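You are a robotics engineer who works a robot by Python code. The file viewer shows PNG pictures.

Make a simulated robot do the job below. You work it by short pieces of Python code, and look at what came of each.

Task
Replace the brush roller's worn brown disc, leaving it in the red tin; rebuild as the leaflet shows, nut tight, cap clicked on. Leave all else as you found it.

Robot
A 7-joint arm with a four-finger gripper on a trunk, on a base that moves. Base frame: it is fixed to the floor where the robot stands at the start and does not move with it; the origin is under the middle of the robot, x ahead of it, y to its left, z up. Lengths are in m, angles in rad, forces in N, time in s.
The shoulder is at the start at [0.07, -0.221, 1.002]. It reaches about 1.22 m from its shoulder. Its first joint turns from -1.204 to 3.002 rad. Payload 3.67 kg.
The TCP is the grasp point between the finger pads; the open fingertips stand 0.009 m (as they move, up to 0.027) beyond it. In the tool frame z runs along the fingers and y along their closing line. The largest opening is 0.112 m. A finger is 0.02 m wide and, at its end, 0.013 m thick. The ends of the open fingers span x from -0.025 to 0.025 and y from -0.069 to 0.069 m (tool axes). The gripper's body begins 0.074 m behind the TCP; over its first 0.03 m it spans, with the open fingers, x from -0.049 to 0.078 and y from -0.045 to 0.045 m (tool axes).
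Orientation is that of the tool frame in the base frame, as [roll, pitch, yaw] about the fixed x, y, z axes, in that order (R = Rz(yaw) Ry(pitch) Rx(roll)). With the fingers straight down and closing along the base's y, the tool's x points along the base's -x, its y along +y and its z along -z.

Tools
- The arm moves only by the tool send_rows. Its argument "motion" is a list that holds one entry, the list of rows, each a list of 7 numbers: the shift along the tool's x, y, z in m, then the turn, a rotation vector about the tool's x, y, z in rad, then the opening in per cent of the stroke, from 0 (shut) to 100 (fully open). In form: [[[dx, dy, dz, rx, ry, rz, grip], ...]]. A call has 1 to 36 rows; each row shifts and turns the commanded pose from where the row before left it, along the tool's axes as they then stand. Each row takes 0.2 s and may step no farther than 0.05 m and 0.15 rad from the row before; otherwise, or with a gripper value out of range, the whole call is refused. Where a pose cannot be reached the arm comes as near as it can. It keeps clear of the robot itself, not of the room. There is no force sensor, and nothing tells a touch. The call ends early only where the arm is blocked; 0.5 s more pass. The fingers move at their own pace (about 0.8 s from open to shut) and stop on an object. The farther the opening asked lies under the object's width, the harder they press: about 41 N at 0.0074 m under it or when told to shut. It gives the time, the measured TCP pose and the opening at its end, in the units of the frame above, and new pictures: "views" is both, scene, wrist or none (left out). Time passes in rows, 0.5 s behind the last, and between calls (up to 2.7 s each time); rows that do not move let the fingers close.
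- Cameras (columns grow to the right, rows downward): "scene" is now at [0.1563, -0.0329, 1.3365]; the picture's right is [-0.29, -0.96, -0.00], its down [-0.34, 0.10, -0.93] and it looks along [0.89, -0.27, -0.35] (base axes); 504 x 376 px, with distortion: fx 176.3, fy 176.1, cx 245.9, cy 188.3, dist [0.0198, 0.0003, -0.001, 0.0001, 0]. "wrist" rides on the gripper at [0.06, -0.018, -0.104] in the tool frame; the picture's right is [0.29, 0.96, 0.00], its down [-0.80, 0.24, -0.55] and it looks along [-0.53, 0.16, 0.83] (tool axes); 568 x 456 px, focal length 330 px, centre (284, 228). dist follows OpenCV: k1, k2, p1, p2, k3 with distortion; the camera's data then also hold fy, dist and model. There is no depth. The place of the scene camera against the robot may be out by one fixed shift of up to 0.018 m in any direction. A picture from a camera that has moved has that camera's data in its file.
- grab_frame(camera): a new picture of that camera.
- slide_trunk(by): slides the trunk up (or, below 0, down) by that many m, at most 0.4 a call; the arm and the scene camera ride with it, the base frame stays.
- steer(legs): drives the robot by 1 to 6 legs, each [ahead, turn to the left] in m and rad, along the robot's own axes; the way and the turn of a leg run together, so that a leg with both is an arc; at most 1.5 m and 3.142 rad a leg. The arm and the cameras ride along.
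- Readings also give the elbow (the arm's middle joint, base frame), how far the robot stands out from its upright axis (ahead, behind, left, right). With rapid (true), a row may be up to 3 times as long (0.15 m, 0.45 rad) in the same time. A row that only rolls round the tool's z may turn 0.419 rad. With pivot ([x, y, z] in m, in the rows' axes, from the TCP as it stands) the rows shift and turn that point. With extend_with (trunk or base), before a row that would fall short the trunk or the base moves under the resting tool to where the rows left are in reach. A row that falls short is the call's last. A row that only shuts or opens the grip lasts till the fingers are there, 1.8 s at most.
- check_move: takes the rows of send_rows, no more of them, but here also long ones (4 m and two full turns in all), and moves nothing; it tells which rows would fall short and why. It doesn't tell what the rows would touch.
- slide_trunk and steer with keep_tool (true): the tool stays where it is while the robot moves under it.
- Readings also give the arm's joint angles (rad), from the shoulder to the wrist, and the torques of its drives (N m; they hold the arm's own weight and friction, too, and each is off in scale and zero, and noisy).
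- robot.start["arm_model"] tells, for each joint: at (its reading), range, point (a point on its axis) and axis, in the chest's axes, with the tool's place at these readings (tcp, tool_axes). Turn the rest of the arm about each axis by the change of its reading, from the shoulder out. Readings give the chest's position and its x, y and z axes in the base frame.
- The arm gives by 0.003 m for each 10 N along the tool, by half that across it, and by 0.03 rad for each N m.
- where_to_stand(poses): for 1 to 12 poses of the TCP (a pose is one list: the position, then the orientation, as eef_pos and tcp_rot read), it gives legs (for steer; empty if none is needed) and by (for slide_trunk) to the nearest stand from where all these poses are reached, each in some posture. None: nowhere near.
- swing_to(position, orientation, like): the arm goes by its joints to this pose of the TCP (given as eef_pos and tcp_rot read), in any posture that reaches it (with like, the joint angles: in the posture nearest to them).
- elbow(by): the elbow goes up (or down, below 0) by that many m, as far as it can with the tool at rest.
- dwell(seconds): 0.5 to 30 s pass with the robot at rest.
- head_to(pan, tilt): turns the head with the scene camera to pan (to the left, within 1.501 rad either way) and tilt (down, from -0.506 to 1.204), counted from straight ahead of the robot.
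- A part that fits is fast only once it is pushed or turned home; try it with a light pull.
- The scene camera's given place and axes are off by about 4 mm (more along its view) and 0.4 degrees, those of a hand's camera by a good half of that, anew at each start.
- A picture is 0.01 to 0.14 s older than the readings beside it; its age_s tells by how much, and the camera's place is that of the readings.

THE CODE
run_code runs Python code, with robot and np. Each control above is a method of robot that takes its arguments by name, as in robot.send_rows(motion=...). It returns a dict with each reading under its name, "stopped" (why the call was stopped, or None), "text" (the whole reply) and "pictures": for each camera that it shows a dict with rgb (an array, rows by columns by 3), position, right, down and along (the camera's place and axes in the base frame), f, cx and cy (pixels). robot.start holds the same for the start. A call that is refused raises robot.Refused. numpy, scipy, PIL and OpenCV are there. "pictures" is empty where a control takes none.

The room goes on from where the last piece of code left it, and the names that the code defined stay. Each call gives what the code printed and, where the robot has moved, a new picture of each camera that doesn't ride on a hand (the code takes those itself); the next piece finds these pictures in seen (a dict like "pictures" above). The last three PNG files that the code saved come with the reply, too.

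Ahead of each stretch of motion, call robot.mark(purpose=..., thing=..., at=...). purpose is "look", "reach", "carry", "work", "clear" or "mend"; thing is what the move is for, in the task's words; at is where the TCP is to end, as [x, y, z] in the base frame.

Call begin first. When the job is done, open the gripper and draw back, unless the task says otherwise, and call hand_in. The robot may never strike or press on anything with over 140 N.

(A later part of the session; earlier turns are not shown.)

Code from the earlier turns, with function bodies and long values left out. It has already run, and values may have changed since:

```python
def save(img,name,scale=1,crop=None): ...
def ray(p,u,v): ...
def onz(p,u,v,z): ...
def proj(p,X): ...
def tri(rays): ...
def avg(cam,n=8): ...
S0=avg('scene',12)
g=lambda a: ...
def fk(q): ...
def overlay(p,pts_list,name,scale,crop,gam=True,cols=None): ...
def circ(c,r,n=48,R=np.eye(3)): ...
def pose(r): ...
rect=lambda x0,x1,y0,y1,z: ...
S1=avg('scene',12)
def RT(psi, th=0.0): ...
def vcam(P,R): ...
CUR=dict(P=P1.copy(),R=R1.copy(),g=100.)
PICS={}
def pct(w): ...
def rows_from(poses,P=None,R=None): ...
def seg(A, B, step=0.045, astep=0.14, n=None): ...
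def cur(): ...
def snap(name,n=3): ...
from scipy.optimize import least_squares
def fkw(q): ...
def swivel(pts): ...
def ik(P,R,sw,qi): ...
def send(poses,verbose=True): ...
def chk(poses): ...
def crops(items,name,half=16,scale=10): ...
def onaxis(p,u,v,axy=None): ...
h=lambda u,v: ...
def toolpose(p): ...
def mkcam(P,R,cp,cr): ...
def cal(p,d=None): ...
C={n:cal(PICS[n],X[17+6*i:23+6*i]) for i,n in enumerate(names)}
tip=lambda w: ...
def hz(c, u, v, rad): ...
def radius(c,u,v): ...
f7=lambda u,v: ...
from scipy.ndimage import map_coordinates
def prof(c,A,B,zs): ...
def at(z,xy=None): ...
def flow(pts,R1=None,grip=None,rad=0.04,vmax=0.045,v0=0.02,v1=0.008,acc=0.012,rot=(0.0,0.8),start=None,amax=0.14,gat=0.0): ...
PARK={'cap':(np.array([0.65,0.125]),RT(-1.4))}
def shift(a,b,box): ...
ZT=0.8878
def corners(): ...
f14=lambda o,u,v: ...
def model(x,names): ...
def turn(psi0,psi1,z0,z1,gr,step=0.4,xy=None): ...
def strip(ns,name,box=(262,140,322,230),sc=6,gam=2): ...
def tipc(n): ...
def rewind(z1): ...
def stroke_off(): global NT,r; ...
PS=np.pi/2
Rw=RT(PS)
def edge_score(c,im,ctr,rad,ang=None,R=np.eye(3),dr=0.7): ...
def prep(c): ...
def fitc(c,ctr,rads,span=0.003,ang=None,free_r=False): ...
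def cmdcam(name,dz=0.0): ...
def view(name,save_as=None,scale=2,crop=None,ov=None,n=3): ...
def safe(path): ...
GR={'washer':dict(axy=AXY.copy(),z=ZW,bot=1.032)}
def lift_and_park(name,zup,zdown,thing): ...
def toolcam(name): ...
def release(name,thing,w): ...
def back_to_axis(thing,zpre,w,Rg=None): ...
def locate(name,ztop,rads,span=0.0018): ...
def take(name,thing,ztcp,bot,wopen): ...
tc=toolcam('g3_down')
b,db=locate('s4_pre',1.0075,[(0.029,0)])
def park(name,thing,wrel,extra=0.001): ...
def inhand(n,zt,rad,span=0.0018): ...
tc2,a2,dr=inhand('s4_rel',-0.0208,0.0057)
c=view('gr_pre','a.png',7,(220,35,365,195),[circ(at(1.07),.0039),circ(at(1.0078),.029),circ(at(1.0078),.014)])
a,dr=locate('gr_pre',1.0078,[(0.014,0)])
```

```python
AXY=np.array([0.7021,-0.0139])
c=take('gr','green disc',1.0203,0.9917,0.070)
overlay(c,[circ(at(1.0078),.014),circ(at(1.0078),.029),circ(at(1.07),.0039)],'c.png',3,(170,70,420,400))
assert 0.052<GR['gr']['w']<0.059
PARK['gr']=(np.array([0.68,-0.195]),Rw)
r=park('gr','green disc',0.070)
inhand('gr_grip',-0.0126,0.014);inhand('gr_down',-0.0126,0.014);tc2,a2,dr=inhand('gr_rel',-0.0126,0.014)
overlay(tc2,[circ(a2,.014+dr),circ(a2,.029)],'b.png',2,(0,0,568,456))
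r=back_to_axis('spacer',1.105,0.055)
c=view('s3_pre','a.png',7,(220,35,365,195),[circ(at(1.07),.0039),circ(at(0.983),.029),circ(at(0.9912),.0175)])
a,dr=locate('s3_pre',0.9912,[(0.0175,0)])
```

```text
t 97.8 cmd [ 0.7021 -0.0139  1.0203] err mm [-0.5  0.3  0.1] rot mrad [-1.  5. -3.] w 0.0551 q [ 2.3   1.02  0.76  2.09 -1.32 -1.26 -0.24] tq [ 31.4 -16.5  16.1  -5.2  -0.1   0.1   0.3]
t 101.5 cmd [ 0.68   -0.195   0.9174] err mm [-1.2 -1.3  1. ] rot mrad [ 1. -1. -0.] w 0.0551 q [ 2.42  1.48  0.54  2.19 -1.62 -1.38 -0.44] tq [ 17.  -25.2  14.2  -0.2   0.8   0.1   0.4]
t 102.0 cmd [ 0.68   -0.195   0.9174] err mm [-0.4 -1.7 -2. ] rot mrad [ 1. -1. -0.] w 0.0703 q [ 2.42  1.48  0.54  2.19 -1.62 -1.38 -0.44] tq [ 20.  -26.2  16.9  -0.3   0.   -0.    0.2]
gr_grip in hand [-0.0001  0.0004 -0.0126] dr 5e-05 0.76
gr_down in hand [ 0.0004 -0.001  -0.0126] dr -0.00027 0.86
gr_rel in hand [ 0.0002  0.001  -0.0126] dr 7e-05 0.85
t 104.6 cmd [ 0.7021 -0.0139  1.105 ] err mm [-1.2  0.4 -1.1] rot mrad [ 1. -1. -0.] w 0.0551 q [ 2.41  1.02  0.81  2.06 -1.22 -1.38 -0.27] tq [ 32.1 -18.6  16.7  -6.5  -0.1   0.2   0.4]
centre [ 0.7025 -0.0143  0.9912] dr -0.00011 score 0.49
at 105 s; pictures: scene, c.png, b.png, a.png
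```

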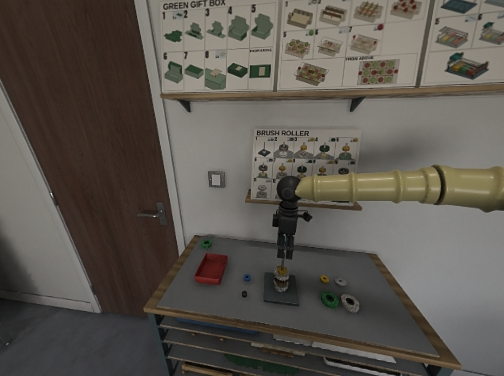

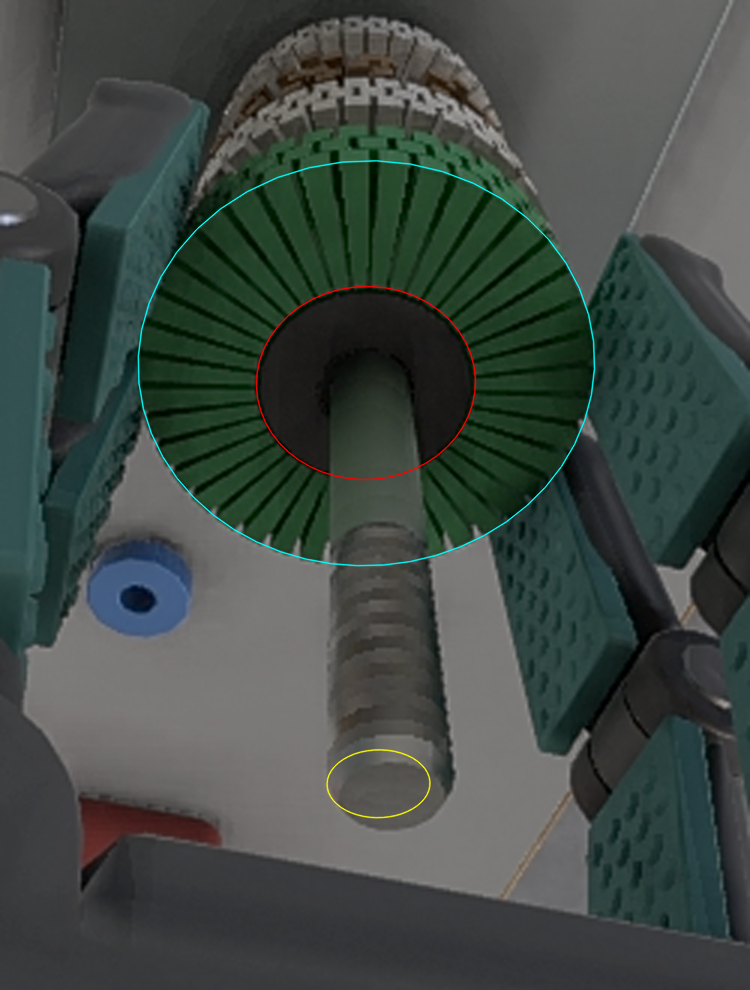

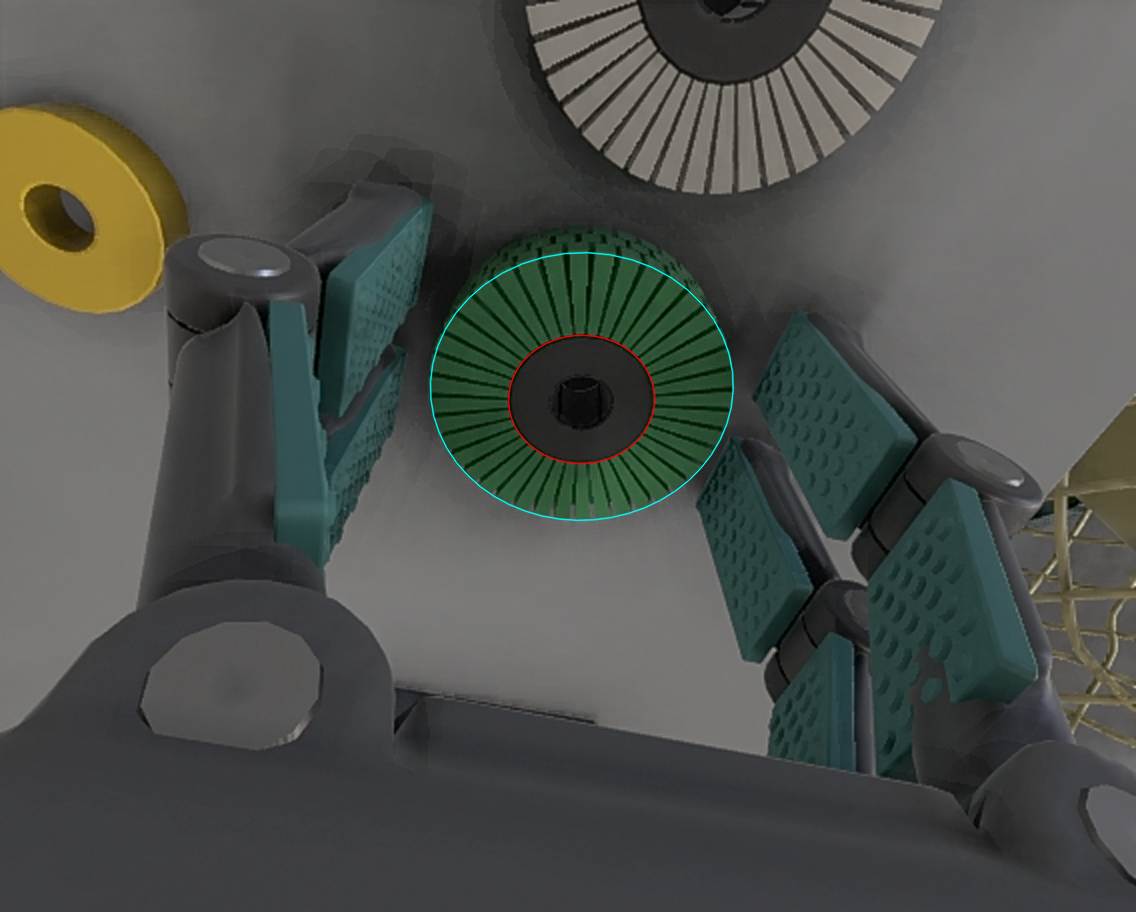

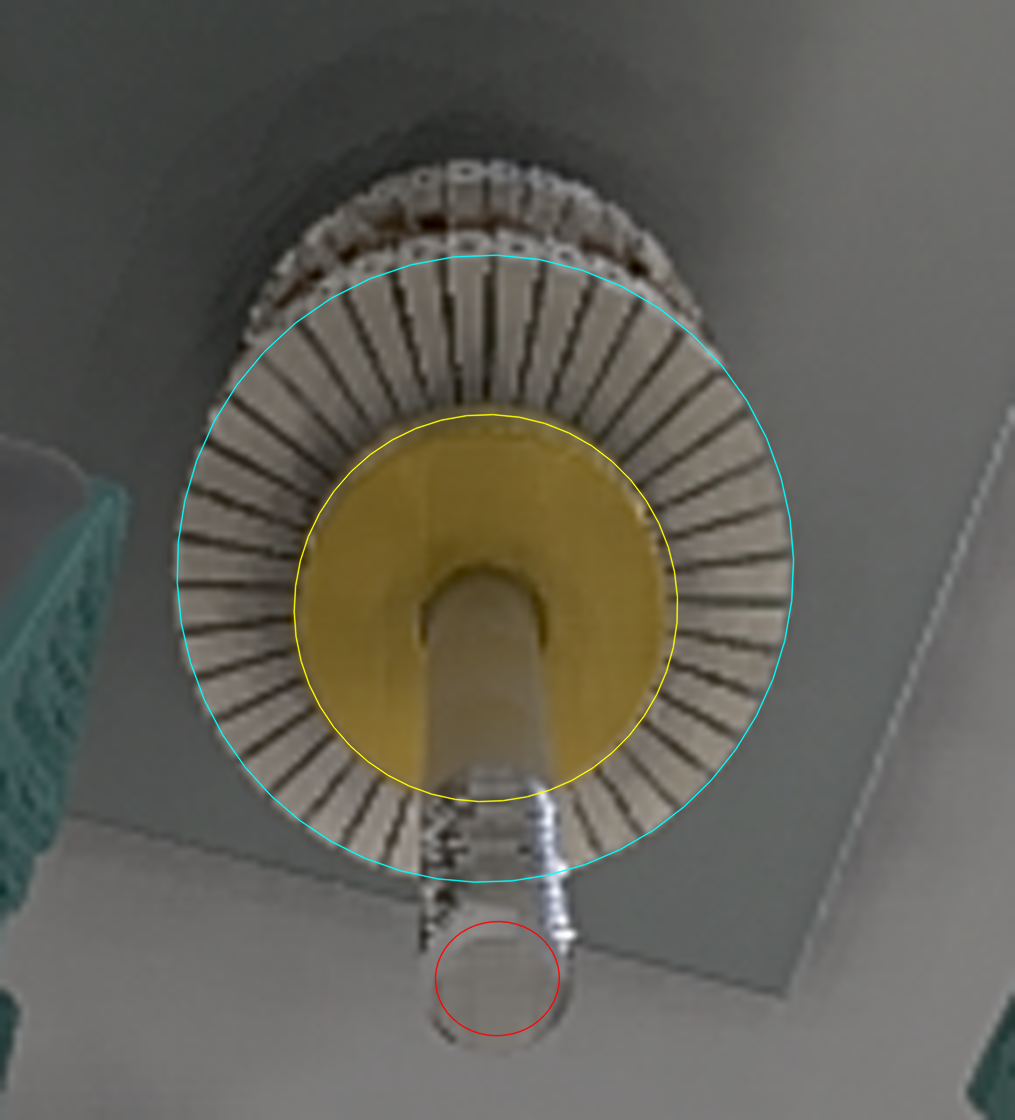

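```python
strip(['gr_grip','gr_down'],'a.png',box=(200,100,385,275),sc=4,gam=1)
strip(['g3_grip','g3_down'],'b.png',box=(200,100,385,275),sc=4,gam=1)
for n in ('g3','gr'):
    for k in ('_grip','_down'): print(n+k,[np.round(v,4) for v in fitc(toolcam(n+k),[0,0,-0.0126],[(0.029,0)],0.002,free_r=True)])
```

```text
g3_grip [array([-0.0001,  0.    , -0.0126]), np.float64(0.0), np.float64(0.4538)]
g3_down [array([-0.0002,  0.    , -0.0126]), np.float64(0.0001), np.float64(0.4747)]
gr_grip [array([-0.0001,  0.0002, -0.0126]), np.float64(0.0), np.float64(0.6839)]
gr_down [array([ 0.0003, -0.0018, -0.0126]), np.float64(-0.0001), np.float64(0.5083)]
at 105 s; pictures: a.png, b.png
```

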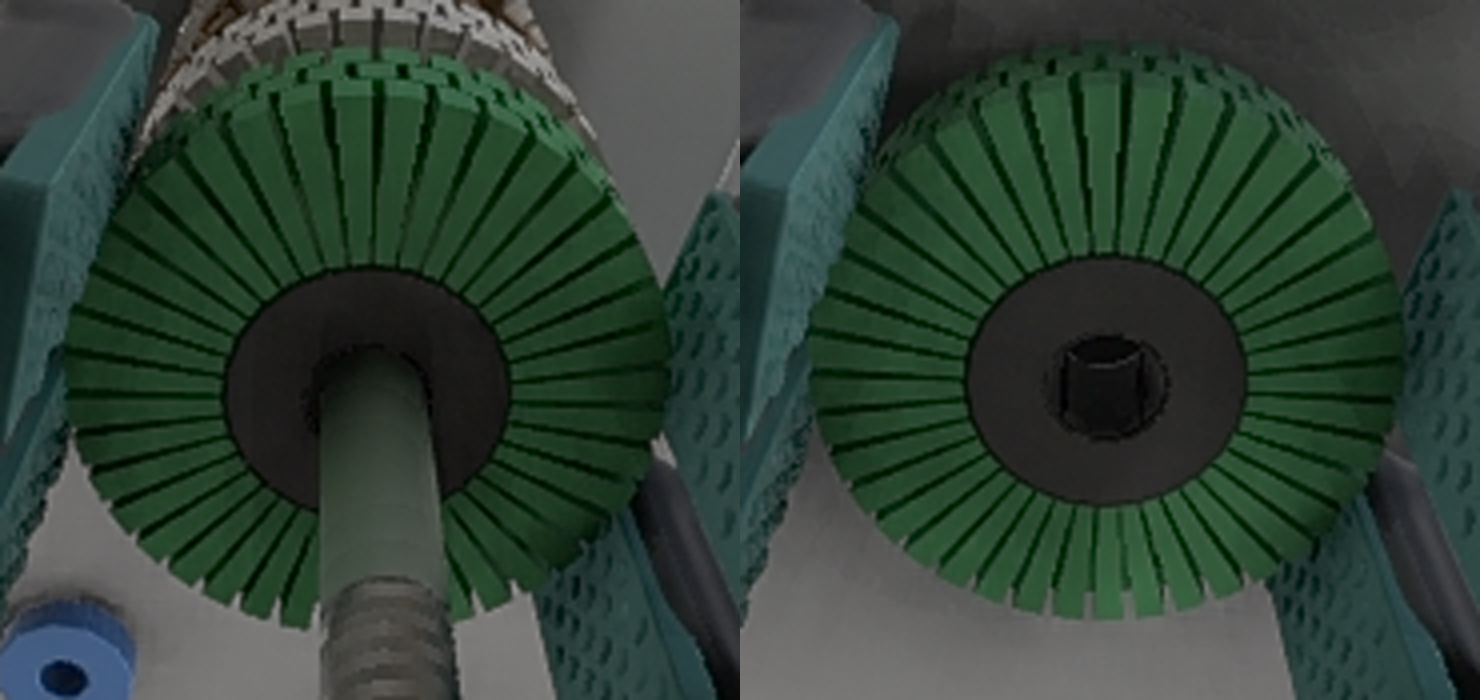

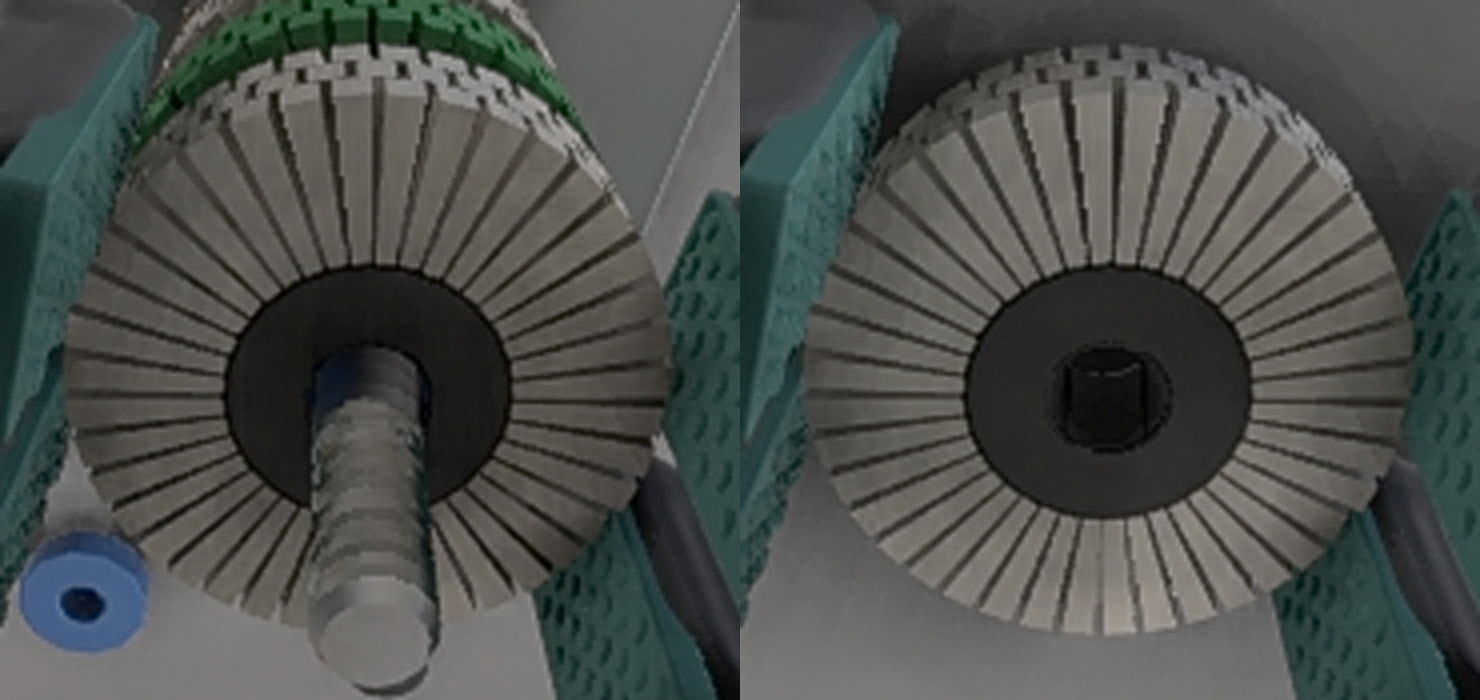

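```python
def lift_and_park(name,zup,zdown,thing):
    # zup: TCP height at which the part's underside is 12 mm over the spindle's tip
    xy,Rp=PARK[name]
    robot.mark(purpose='carry',thing=thing,at=at(zdown,xy).tolist())
    z0=CUR['P'][2];Pxy=CUR['P'][:2].copy()
    up=flow([at(zup+0.004,Pxy)],v0=0.005,v1=0.02,acc=0.004,vmax=0.02)
    rest=flow([at(zup+0.022,Pxy),at(zup+0.022,xy),at(zdown,xy)],Rp,rad=[0.018,0.06],v0=0.016,v1=0.003,start=up[-1])
    return safe(up+rest)
AXY=np.array([0.7022,-0.0140])
c=take('s3','spacer',1.0128,0.9828,0.047)
overlay(c,[circ(at(0.992),.0165),circ(at(0.9828),.029),circ(at(1.07),.0039)],'c.png',3,(170,70,420,400))
assert 0.028<GR['s3']['w']<0.036
PARK['s3']=(np.array([0.775,-0.135]),Rw)
r=park('s3','spacer',0.047)
inhand('s3_down',-0.0208,0.0057);tc2,a2,dr=inhand('s3_rel',-0.0208,0.0057)
overlay(tc2,[circ(a2,.0057+dr),circ(a2-[0,0,.009],.0057+dr),circ(a2-[0,0,.001],.0175),circ(a2-[0,0,.008],.0175)],'b.png',6,(235,125,350,240))
r=back_to_axis('grey disc',1.105,0.074)
c=view('g2_pre','a.png',7,(220,35,365,195),[circ(at(1.07),.0039),circ(at(0.9828),.029),circ(at(0.9828),.014)])
a,dr=locate('g2_pre',0.9828,[(0.014,0)])
```

```text
t 106.6 cmd [ 0.7022 -0.014   1.0128] err mm [-0.7 -0.1 -1. ] rot mrad [ 3.  2. -0.] w 0.0301 q [ 2.29  1.02  0.76  2.09 -1.34 -1.25 -0.23] tq [ 31.6 -16.2  16.3  -4.9  -0.    0.1   0.3]
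t 110.8 cmd [ 0.775  -0.135   0.9188] err mm [-1.2 -0.9 -1.4] rot mrad [ 3.  2. -0.] w 0.0298 q [ 2.22  1.2   0.65  1.96 -1.47 -1.21 -0.48] tq [ 29.7 -19.1  17.3  -2.   -0.    0.2   0.3]
t 111.3 cmd [ 0.775  -0.135   0.9188] err mm [-0.6 -0.7 -0.3] rot mrad [ 5.  5. -0.] w 0.0468 q [ 2.22  1.2   0.65  1.96 -1.46 -1.21 -0.48] tq [ 30.9 -20.   17.3  -2.6   0.1   0.    0.3]
s3_down in hand [-0.0001  0.0007 -0.0208] dr -6e-05 0.96
s3_rel in hand [-0.0007  0.0014 -0.0208] dr -0.0 1.04
t 113.9 cmd [ 0.7022 -0.014   1.105 ] err mm [-1.7 -0.6 -1.1] rot mrad [-2. -1. -0.] w 0.0737 q [ 2.4   1.02  0.81  2.07 -1.22 -1.38 -0.27] tq [ 32.1 -18.8  16.7  -6.3   0.1   0.2   0.2]
centre [ 0.7027 -0.0139  0.9828] dr -0.00023 score 1.07
at 114 s; pictures: scene, c.png, b.png, a.png
```

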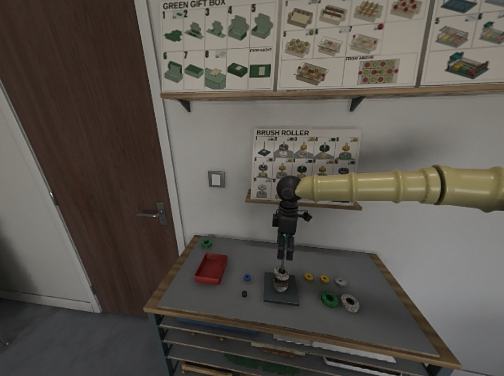

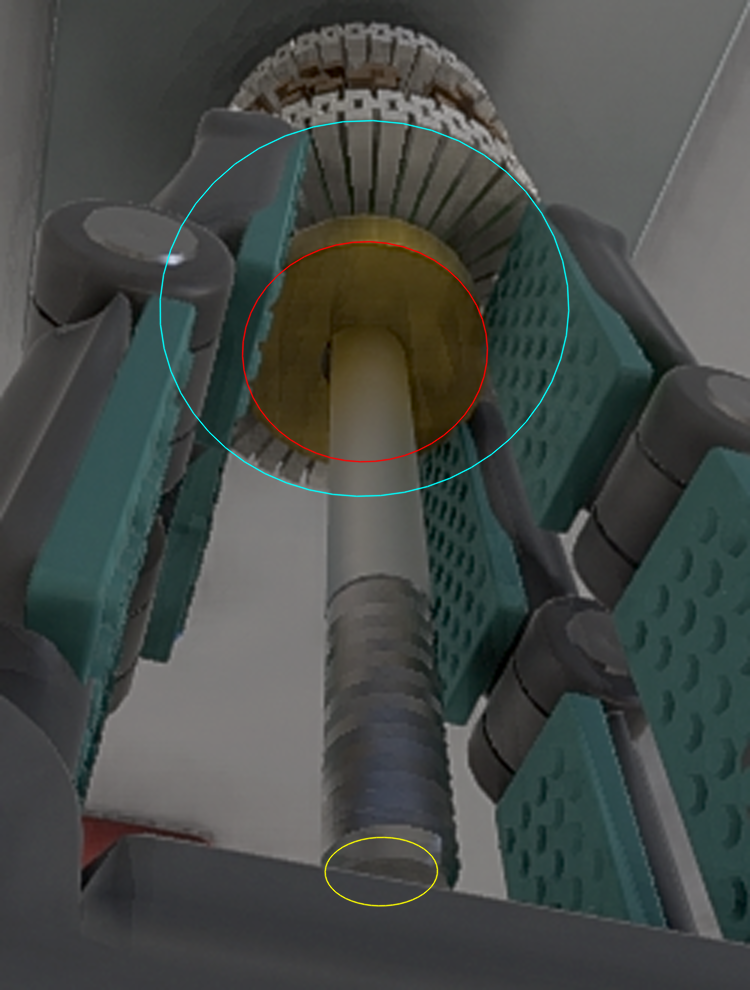

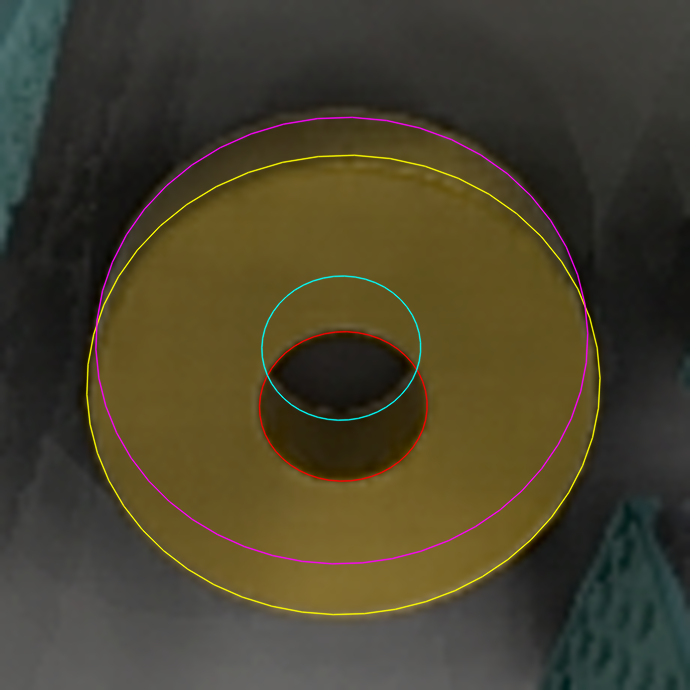

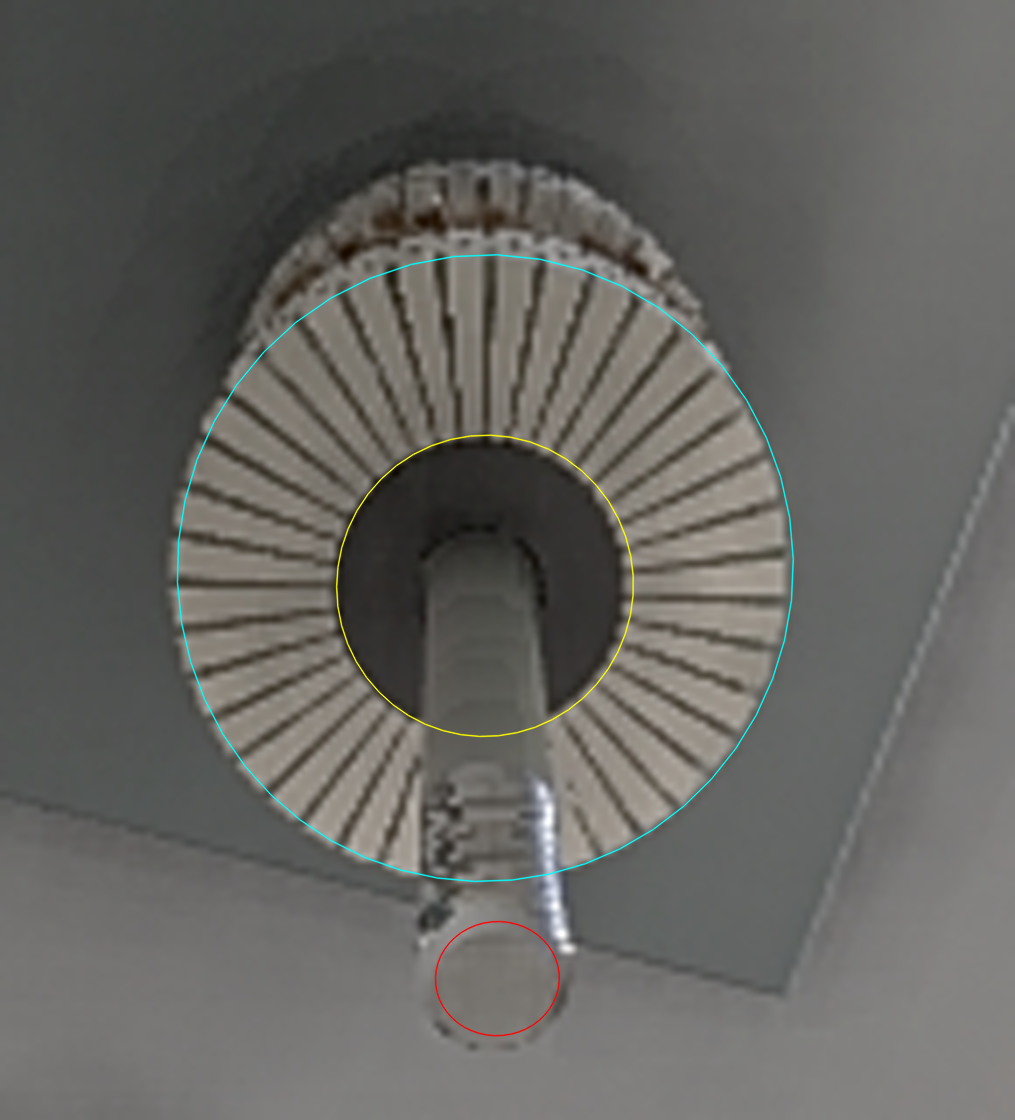

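```python
AXY=np.array([0.7024,-0.0139])
c=take('g2','grey disc',1.0005,0.9667,0.070)
overlay(c,[circ(at(0.9828),.014),circ(at(0.9828),.029),circ(at(1.07),.0039)],'c.png',3,(170,70,420,400))
assert 0.052<GR['g2']['w']<0.059
PARK['g2']=(np.array([0.68,-0.125]),Rw)
r=park('g2','grey disc',0.070)
inhand('g2_grip',-0.0177,0.014);inhand('g2_down',-0.0177,0.014);tc2,a2,dr=inhand('g2_rel',-0.0177,0.014)
overlay(tc2,[circ(a2,.014+dr),circ(a2,.029)],'b.png',2,(0,0,568,456))
```

```text
t 116.5 cmd [ 0.7024 -0.0139  1.0005] err mm [-1.5 -1.2  0.1] rot mrad [ 1.  6. -1.] w 0.0556 q [ 2.28  1.01  0.74  2.09 -1.35 -1.23 -0.23] tq [ 31.8 -16.   15.7  -5.7  -0.2   0.4   0.3]
t 120.8 cmd [ 0.68   -0.125   0.9226] err mm [-1.8  0.4  0. ] rot mrad [ 2.  5. -1.] w 0.0556 q [ 2.3   1.27  0.61  2.19 -1.55 -1.25 -0.31] tq [ 25.6 -20.4  15.3  -1.5  -0.1  -0.    0.2]
t 121.3 cmd [ 0.68   -0.125   0.9226] err mm [-1.2 -0.8 -1.2] rot mrad [ 2.  6. -1.] w 0.0704 q [ 2.3   1.27  0.61  2.19 -1.55 -1.25 -0.31] tq [ 25.2 -20.4  15.5  -1.1  -0.    0.2   0.3]
g2_grip in hand [ 0.0001  0.0007 -0.0177] dr -0.00014 1.18
g2_down in hand [ 0.      0.0007 -0.0177] dr -0.00014 1.36
g2_rel in hand [-0.0005  0.0013 -0.0177] dr -9e-05 1.34
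at 121 s; pictures: scene, c.png, b.png
```

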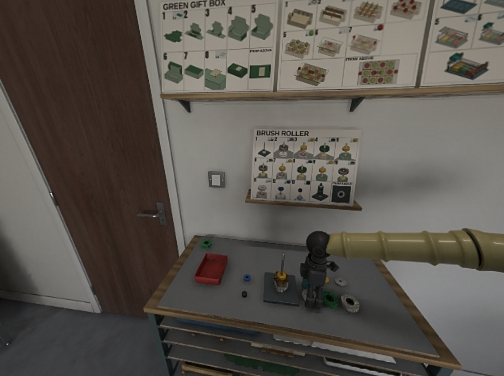

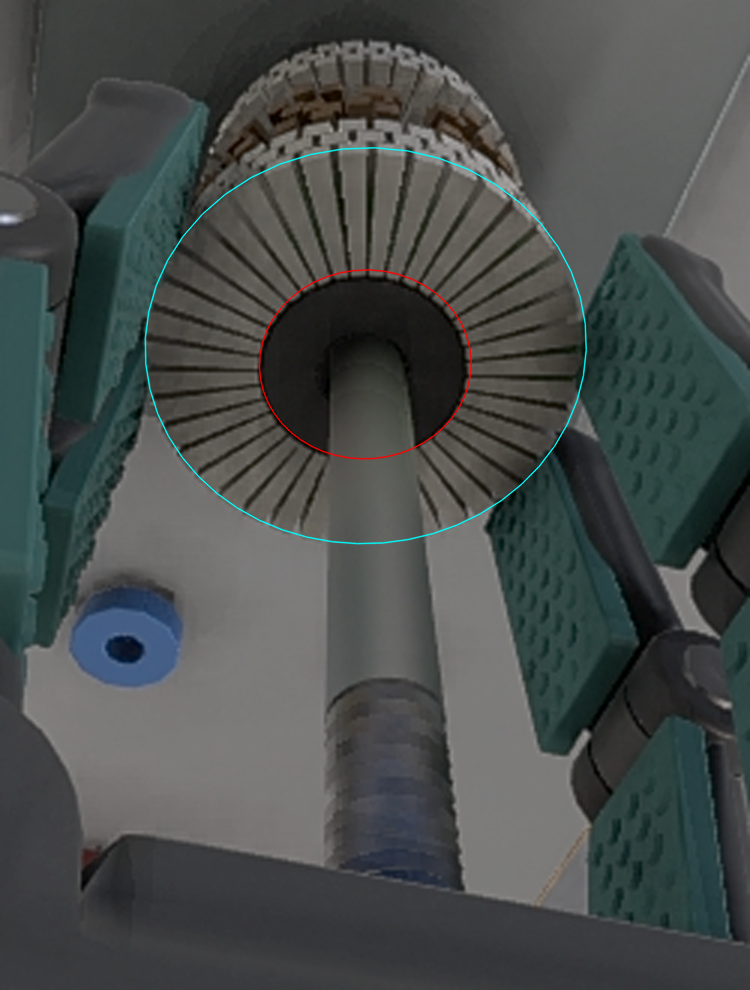

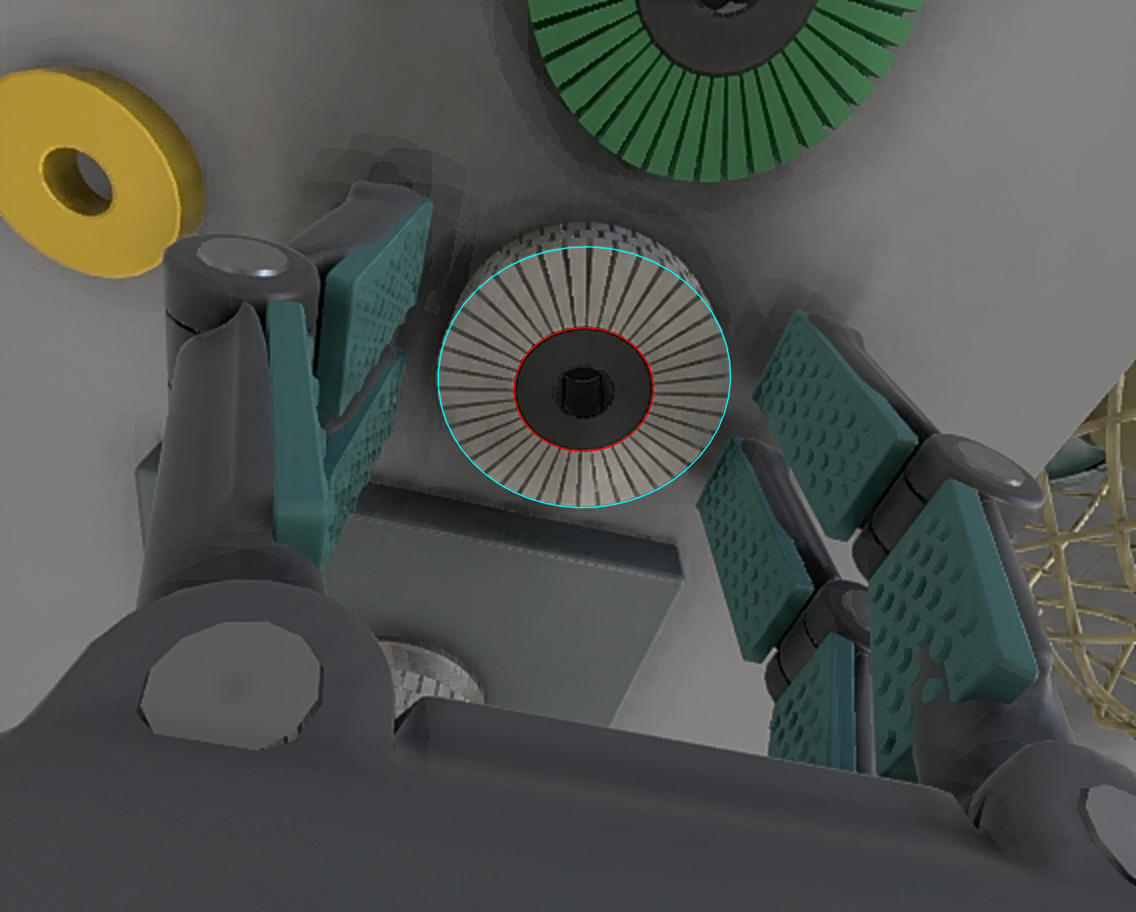

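```python
S2=avg('scene',12)
save(g(S2['rgb']),'a.png',10,(185,228,295,312))
save(g(S1['rgb']),'b.png',12,(180,198,240,255))
ims=[]
for n in ('w3','wa_open','nut_down'):
    a=g(PICS[n]['rgb']);ims.append(a)
save(np.hstack([ims[0][250:400,360:520],ims[1][260:410,150:310],ims[2][190:340,0:160]]),'c.png',3)
```

```text
at 121 s; pictures: a.png, b.png, c.png
```

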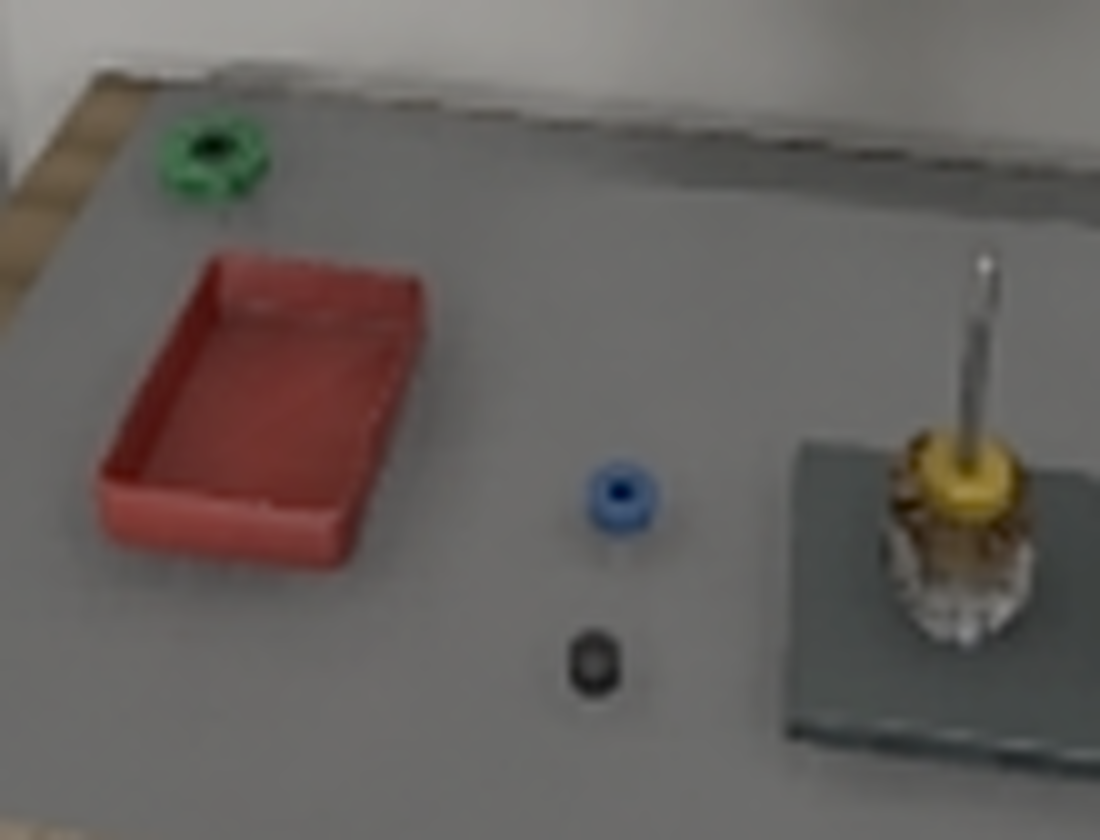

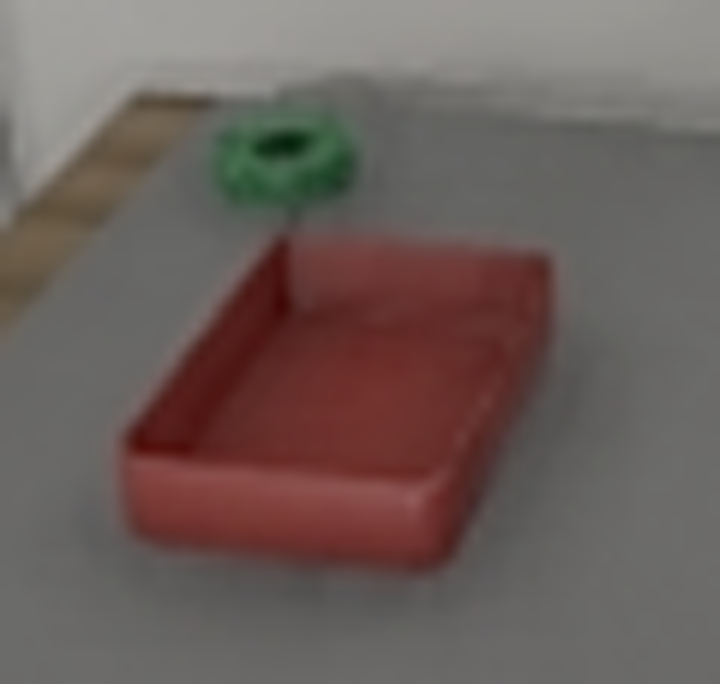

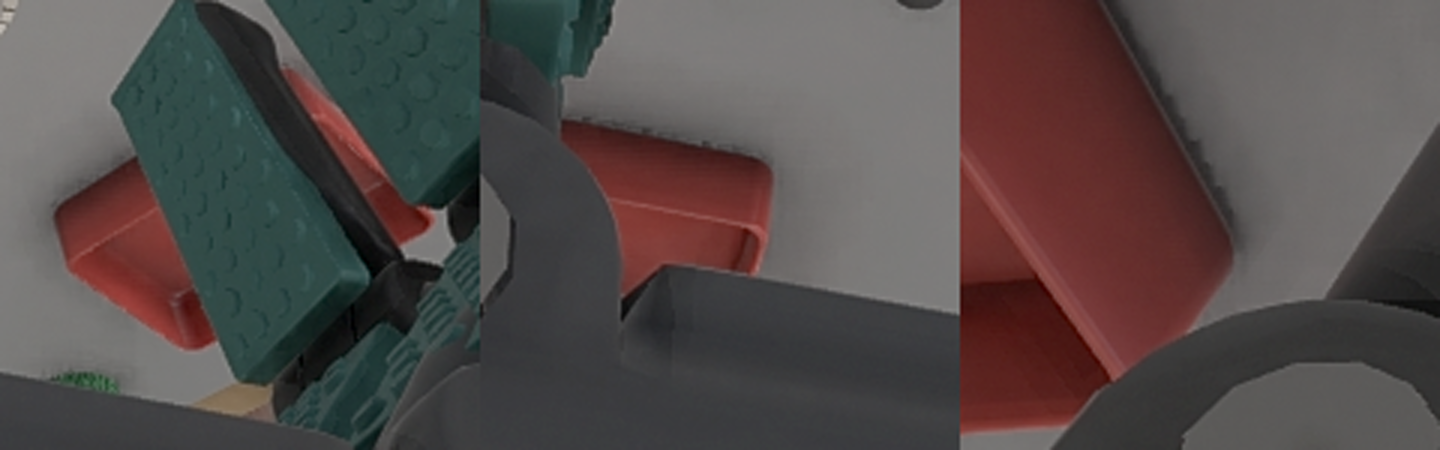

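```python
f10=lambda u,v:(185+u/10-.5,228+v/10-.5)
known=[((622,490),[0.7245,0.1255,0.9015]),((594,664),[0.651,0.126,0.9]),((985,258),[0.7012,-0.0141,1.07]),((790,722),[0.6352,0.0485,0.9]),((802,443),[0.7635,0.052,0.9])]
def fs(d):
    S=dict(S2);S['position']=S2['position']+d
    return np.r_[np.concatenate([proj(S,X_)[0]-f10(*uv) for uv,X_ in known]),d/0.012]
s=least_squares(fs,np.zeros(3),x_scale=0.001);print(s.x,s.fun.round(2))
S2c=dict(S2);S2c['position']=S2['position']+s.x;S1c=dict(S1);S1c['position']=S1['position']+s.x
cw=C['wa_open'];f3=lambda u,v:(150+(u-480)/3-.5,260+v/3-.5)
b1=onz(cw,*f3(600,126),ZT);b2=onz(cw,*f3(750,156),ZT);print('tin foot',b1,b2)
o,d=ray(cw,*f3(650,203));print('rim',o+d*(b1[1]-o[1])/d[1])
for zr in (0.92,0.925):
    print(zr,[onz(S2c,*f10(*uv),zr).round(3) for uv in [(98,482),(347,512),(428,275),(215,250)]])
print('green',onz(S2c,*f10(213,148),0.904),onz(S1c,180+283/12-.5,198+145/12-.5,0.904))
print('wall/table back',onz(S2c,*f10(600,128),ZT))
# ledge under the leaflet
print(tri([ray(S1c,738/3-.5,467/3-.5),ray(S2c,245,198.5)]),tri([ray(S1c,738/3-.5,467/3-.5),ray(S0,417/3-.5,481/3-.5)]))
```

```text
[-0.0017  0.0041 -0.0054] [ 0.14  0.83  0.07 -0.88 -0.13 -0.31  0.05 -0.01 -0.27  0.69 -0.15  0.34
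 -0.45]
tin foot [0.7461 0.2357 0.8878] [0.6863 0.2353 0.8878]
rim [0.7202 0.2357 0.9189]
0.92 [array([0.683, 0.344, 0.92 ]), array([0.684, 0.235, 0.92 ]), array([0.823, 0.237, 0.92 ]), array([0.825, 0.346, 0.92 ])]
0.925 [array([0.679, 0.341, 0.925]), array([0.679, 0.234, 0.925]), array([0.818, 0.235, 0.925]), array([0.819, 0.344, 0.925])]
green [0.9196 0.3844 0.904 ] [0.9244 0.3857 0.904 ]
wall/table back [0.99   0.1786 0.8878]
(array([0.8919, 0.1587, 1.1973]), [np.float64(0.000641878933302677), np.float64(0.0006418789333027724)]) (array([0.9103, 0.1609, 1.1965]), [np.float64(0.002420259784497256), np.float64(0.0024202597844975612)])
at 121 s; pictures: none, as the robot has not moved
```

```python
TH=np.pi/4;Rt=RT(PS,TH);ZB=0.9795
robot.mark(purpose='reach',thing='brown disc',at=at(ZB).tolist())
P=CUR['P'].copy()
pre=np.array([AXY[0],AXY[1]-0.05,ZB+0.004])
path=flow([P+[0,0,0.065],pre],Rt,grip=pct(0.076),rad=0.04,rot=(0.2,0.95),gat=0.2);print(len(path))
r=safe(path)
c=view('br_pre','a.png',3,(110,0,460,380),[circ(at(0.9578),.027),circ(at(0.9418),.027),circ(at(0.9328),.029),circ(at(0.9668),.0175)])
```

```text
8
t 123.3 cmd [ 0.7024 -0.0639  0.9835] err mm [-0.8 -0.6 -1. ] rot mrad [-3.  0.  0.] w 0.0765 q [ 2.31  1.52  0.67  2.13 -1.1  -0.78 -0.78] tq [ 18.9 -22.   17.5   0.1   0.6   1.1   0.4]
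at 123 s; pictures: scene, a.png
```

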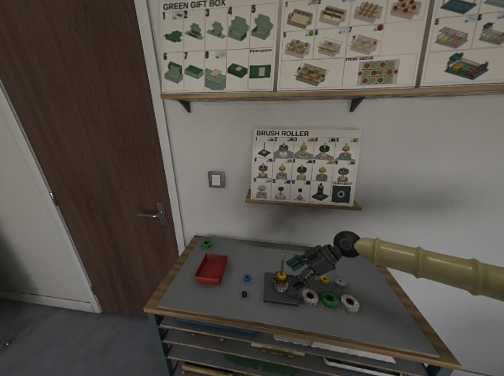

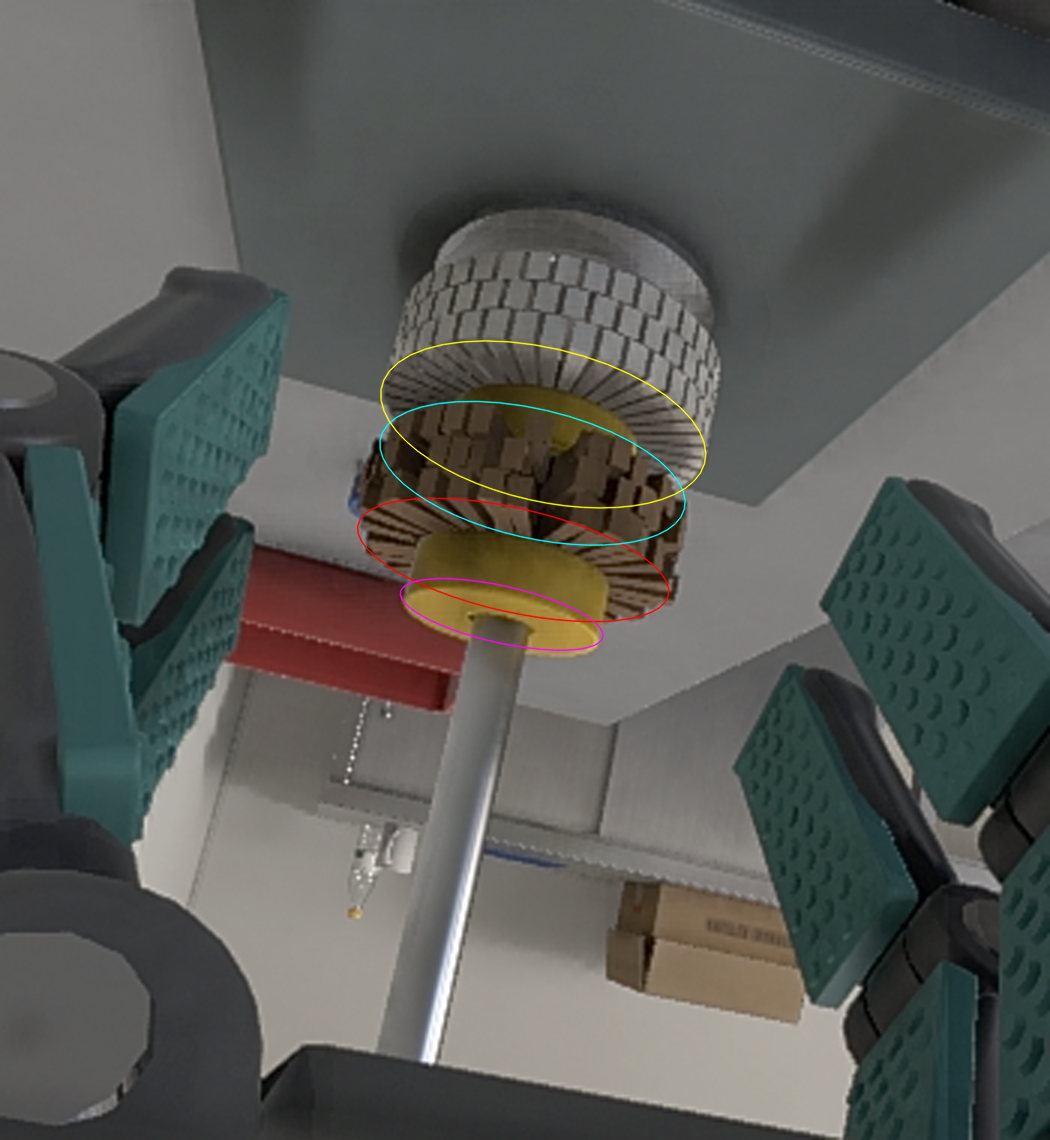

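```python
def shaft_x(c,zs,y=None,span=0.004,rad=0.005):
    """sideways place of the shaft from its two outlines, its y taken as known"""
    y=AXY[1] if y is None else y;im=prep(c);best=[]
    for dx in np.arange(-span,span,0.0001):
        ctr=np.array([AXY[0]+dx,y]);v=ctr-c['position'][:2];v/=np.linalg.norm(v);n=np.array([v[1],-v[0]]);sc=0
        for sg in (-1,1):
            A=proj(c,np.c_[np.tile(ctr+sg*n*(rad-0.0003),(len(zs),1)),zs]);B=proj(c,np.c_[np.tile(ctr+sg*n*(rad+0.0003),(len(zs),1)),zs])
            s_=lambda q:np.stack([map_coordinates(im[...,k],[q[:,1],q[:,0]],order=1,mode='nearest') for k in range(3)],1)
            sc+=np.mean(np.linalg.norm(s_(A)-s_(B),axis=1)**0.5)
        best.append((sc,AXY[0]+dx))
    return max(best)
print(shaft_x(c,np.linspace(0.975,1.03,40)))
f3=lambda u,v:(110+u/3-.5,v/3-.5)
for uv in [((453,700),(505,712)),((383,1040),(438,1052))]:
    xs=[]
    for q in uv:
        o,d=ray(c,*f3(*q));xs.append(o+d*(AXY[1]-o[1])/d[1])
    print(xs,np.mean(xs,0))
a=np.array([0.7009,AXY[1]])
overlay(c,[circ(at(0.9582,a),.026),circ(at(0.9422,a),.026),circ(at(0.9332,a),.029),circ(at(0.9172,a),.029),circ(at(0.9665,a),.0175)],'a.png',7,(215,60,360,230))
```

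```text
(np.float64(1.2163704706778864), np.float64(0.7024))
[array([ 0.7072, -0.0139,  0.9827]), array([ 0.6982, -0.0139,  0.9826])] [ 0.7027 -0.0139  0.9827]
[array([ 0.706 , -0.0139,  1.0371]), array([ 0.6972, -0.0139,  1.0374])] [ 0.7016 -0.0139  1.0372]
at 123 s; pictures: a.png
```

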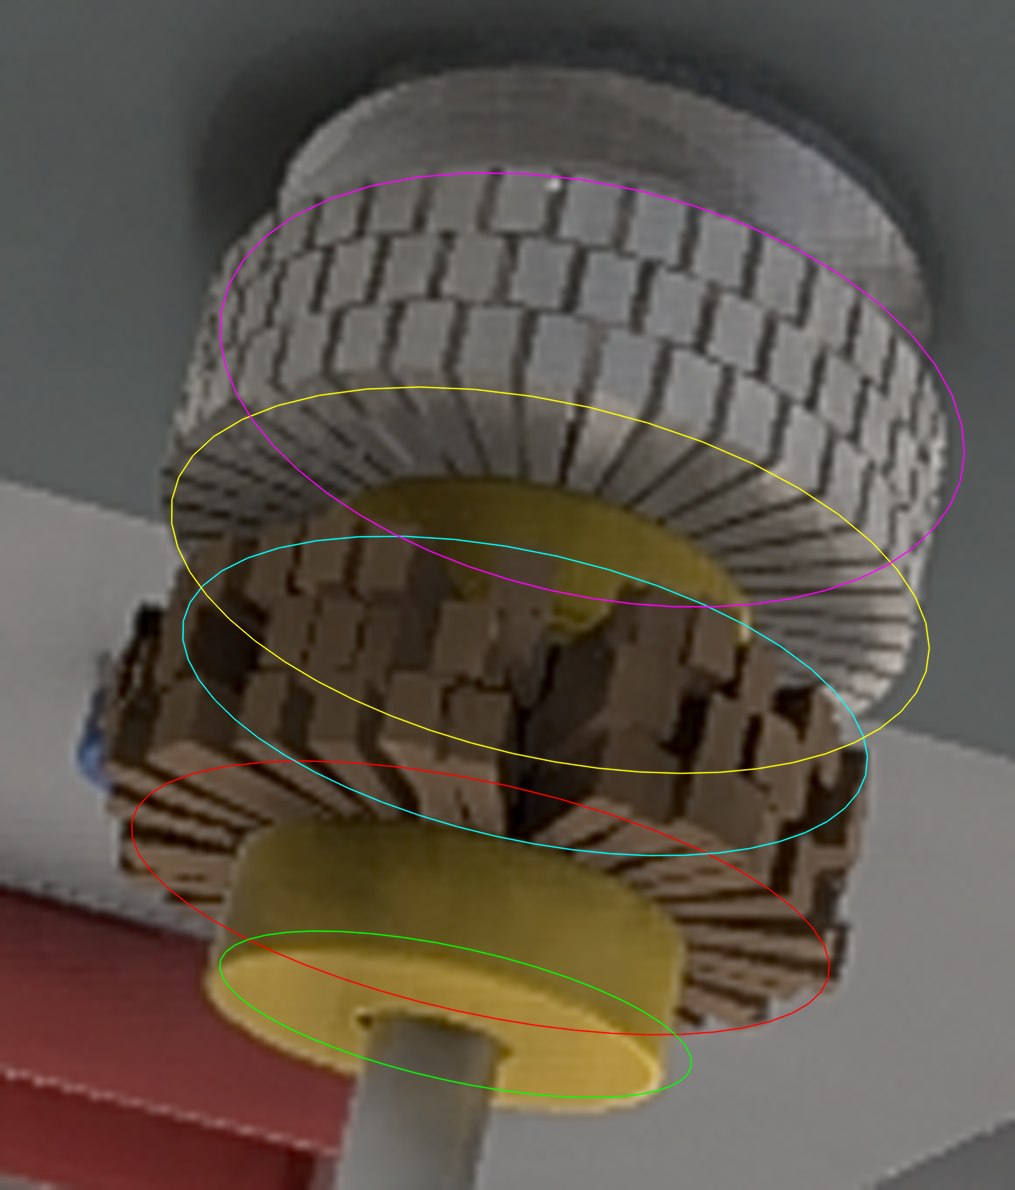

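```python
AXY=np.array([0.7022,-0.0139]);ZB=0.980
robot.mark(purpose='reach',thing='brown disc',at=at(ZB).tolist())
path=flow([at(ZB)],v0=0.015,v1=0.004,acc=0.006)
r=safe(path+[(at(ZB),Rt,pct(0.064)),(at(ZB),Rt,0)])
c=view('br_grip','a.png',3,(110,0,460,380),[circ(at(0.9585),.027),circ(at(0.9425),.027),circ(at(0.9335),.029),circ(at(0.9675),.0175)])
```

```text
t 126.0 cmd [ 0.7022 -0.0139  0.98  ] err mm [-1.1 -0.4 -0.8] rot mrad [-0.  1. -2.] w 0.0582 q [ 2.27  1.39  0.66  2.14 -1.09 -0.64 -0.72] tq [ 22.6 -22.1  17.2  -0.5   0.6   1.    0.2]
at 126 s; pictures: scene, a.png
```

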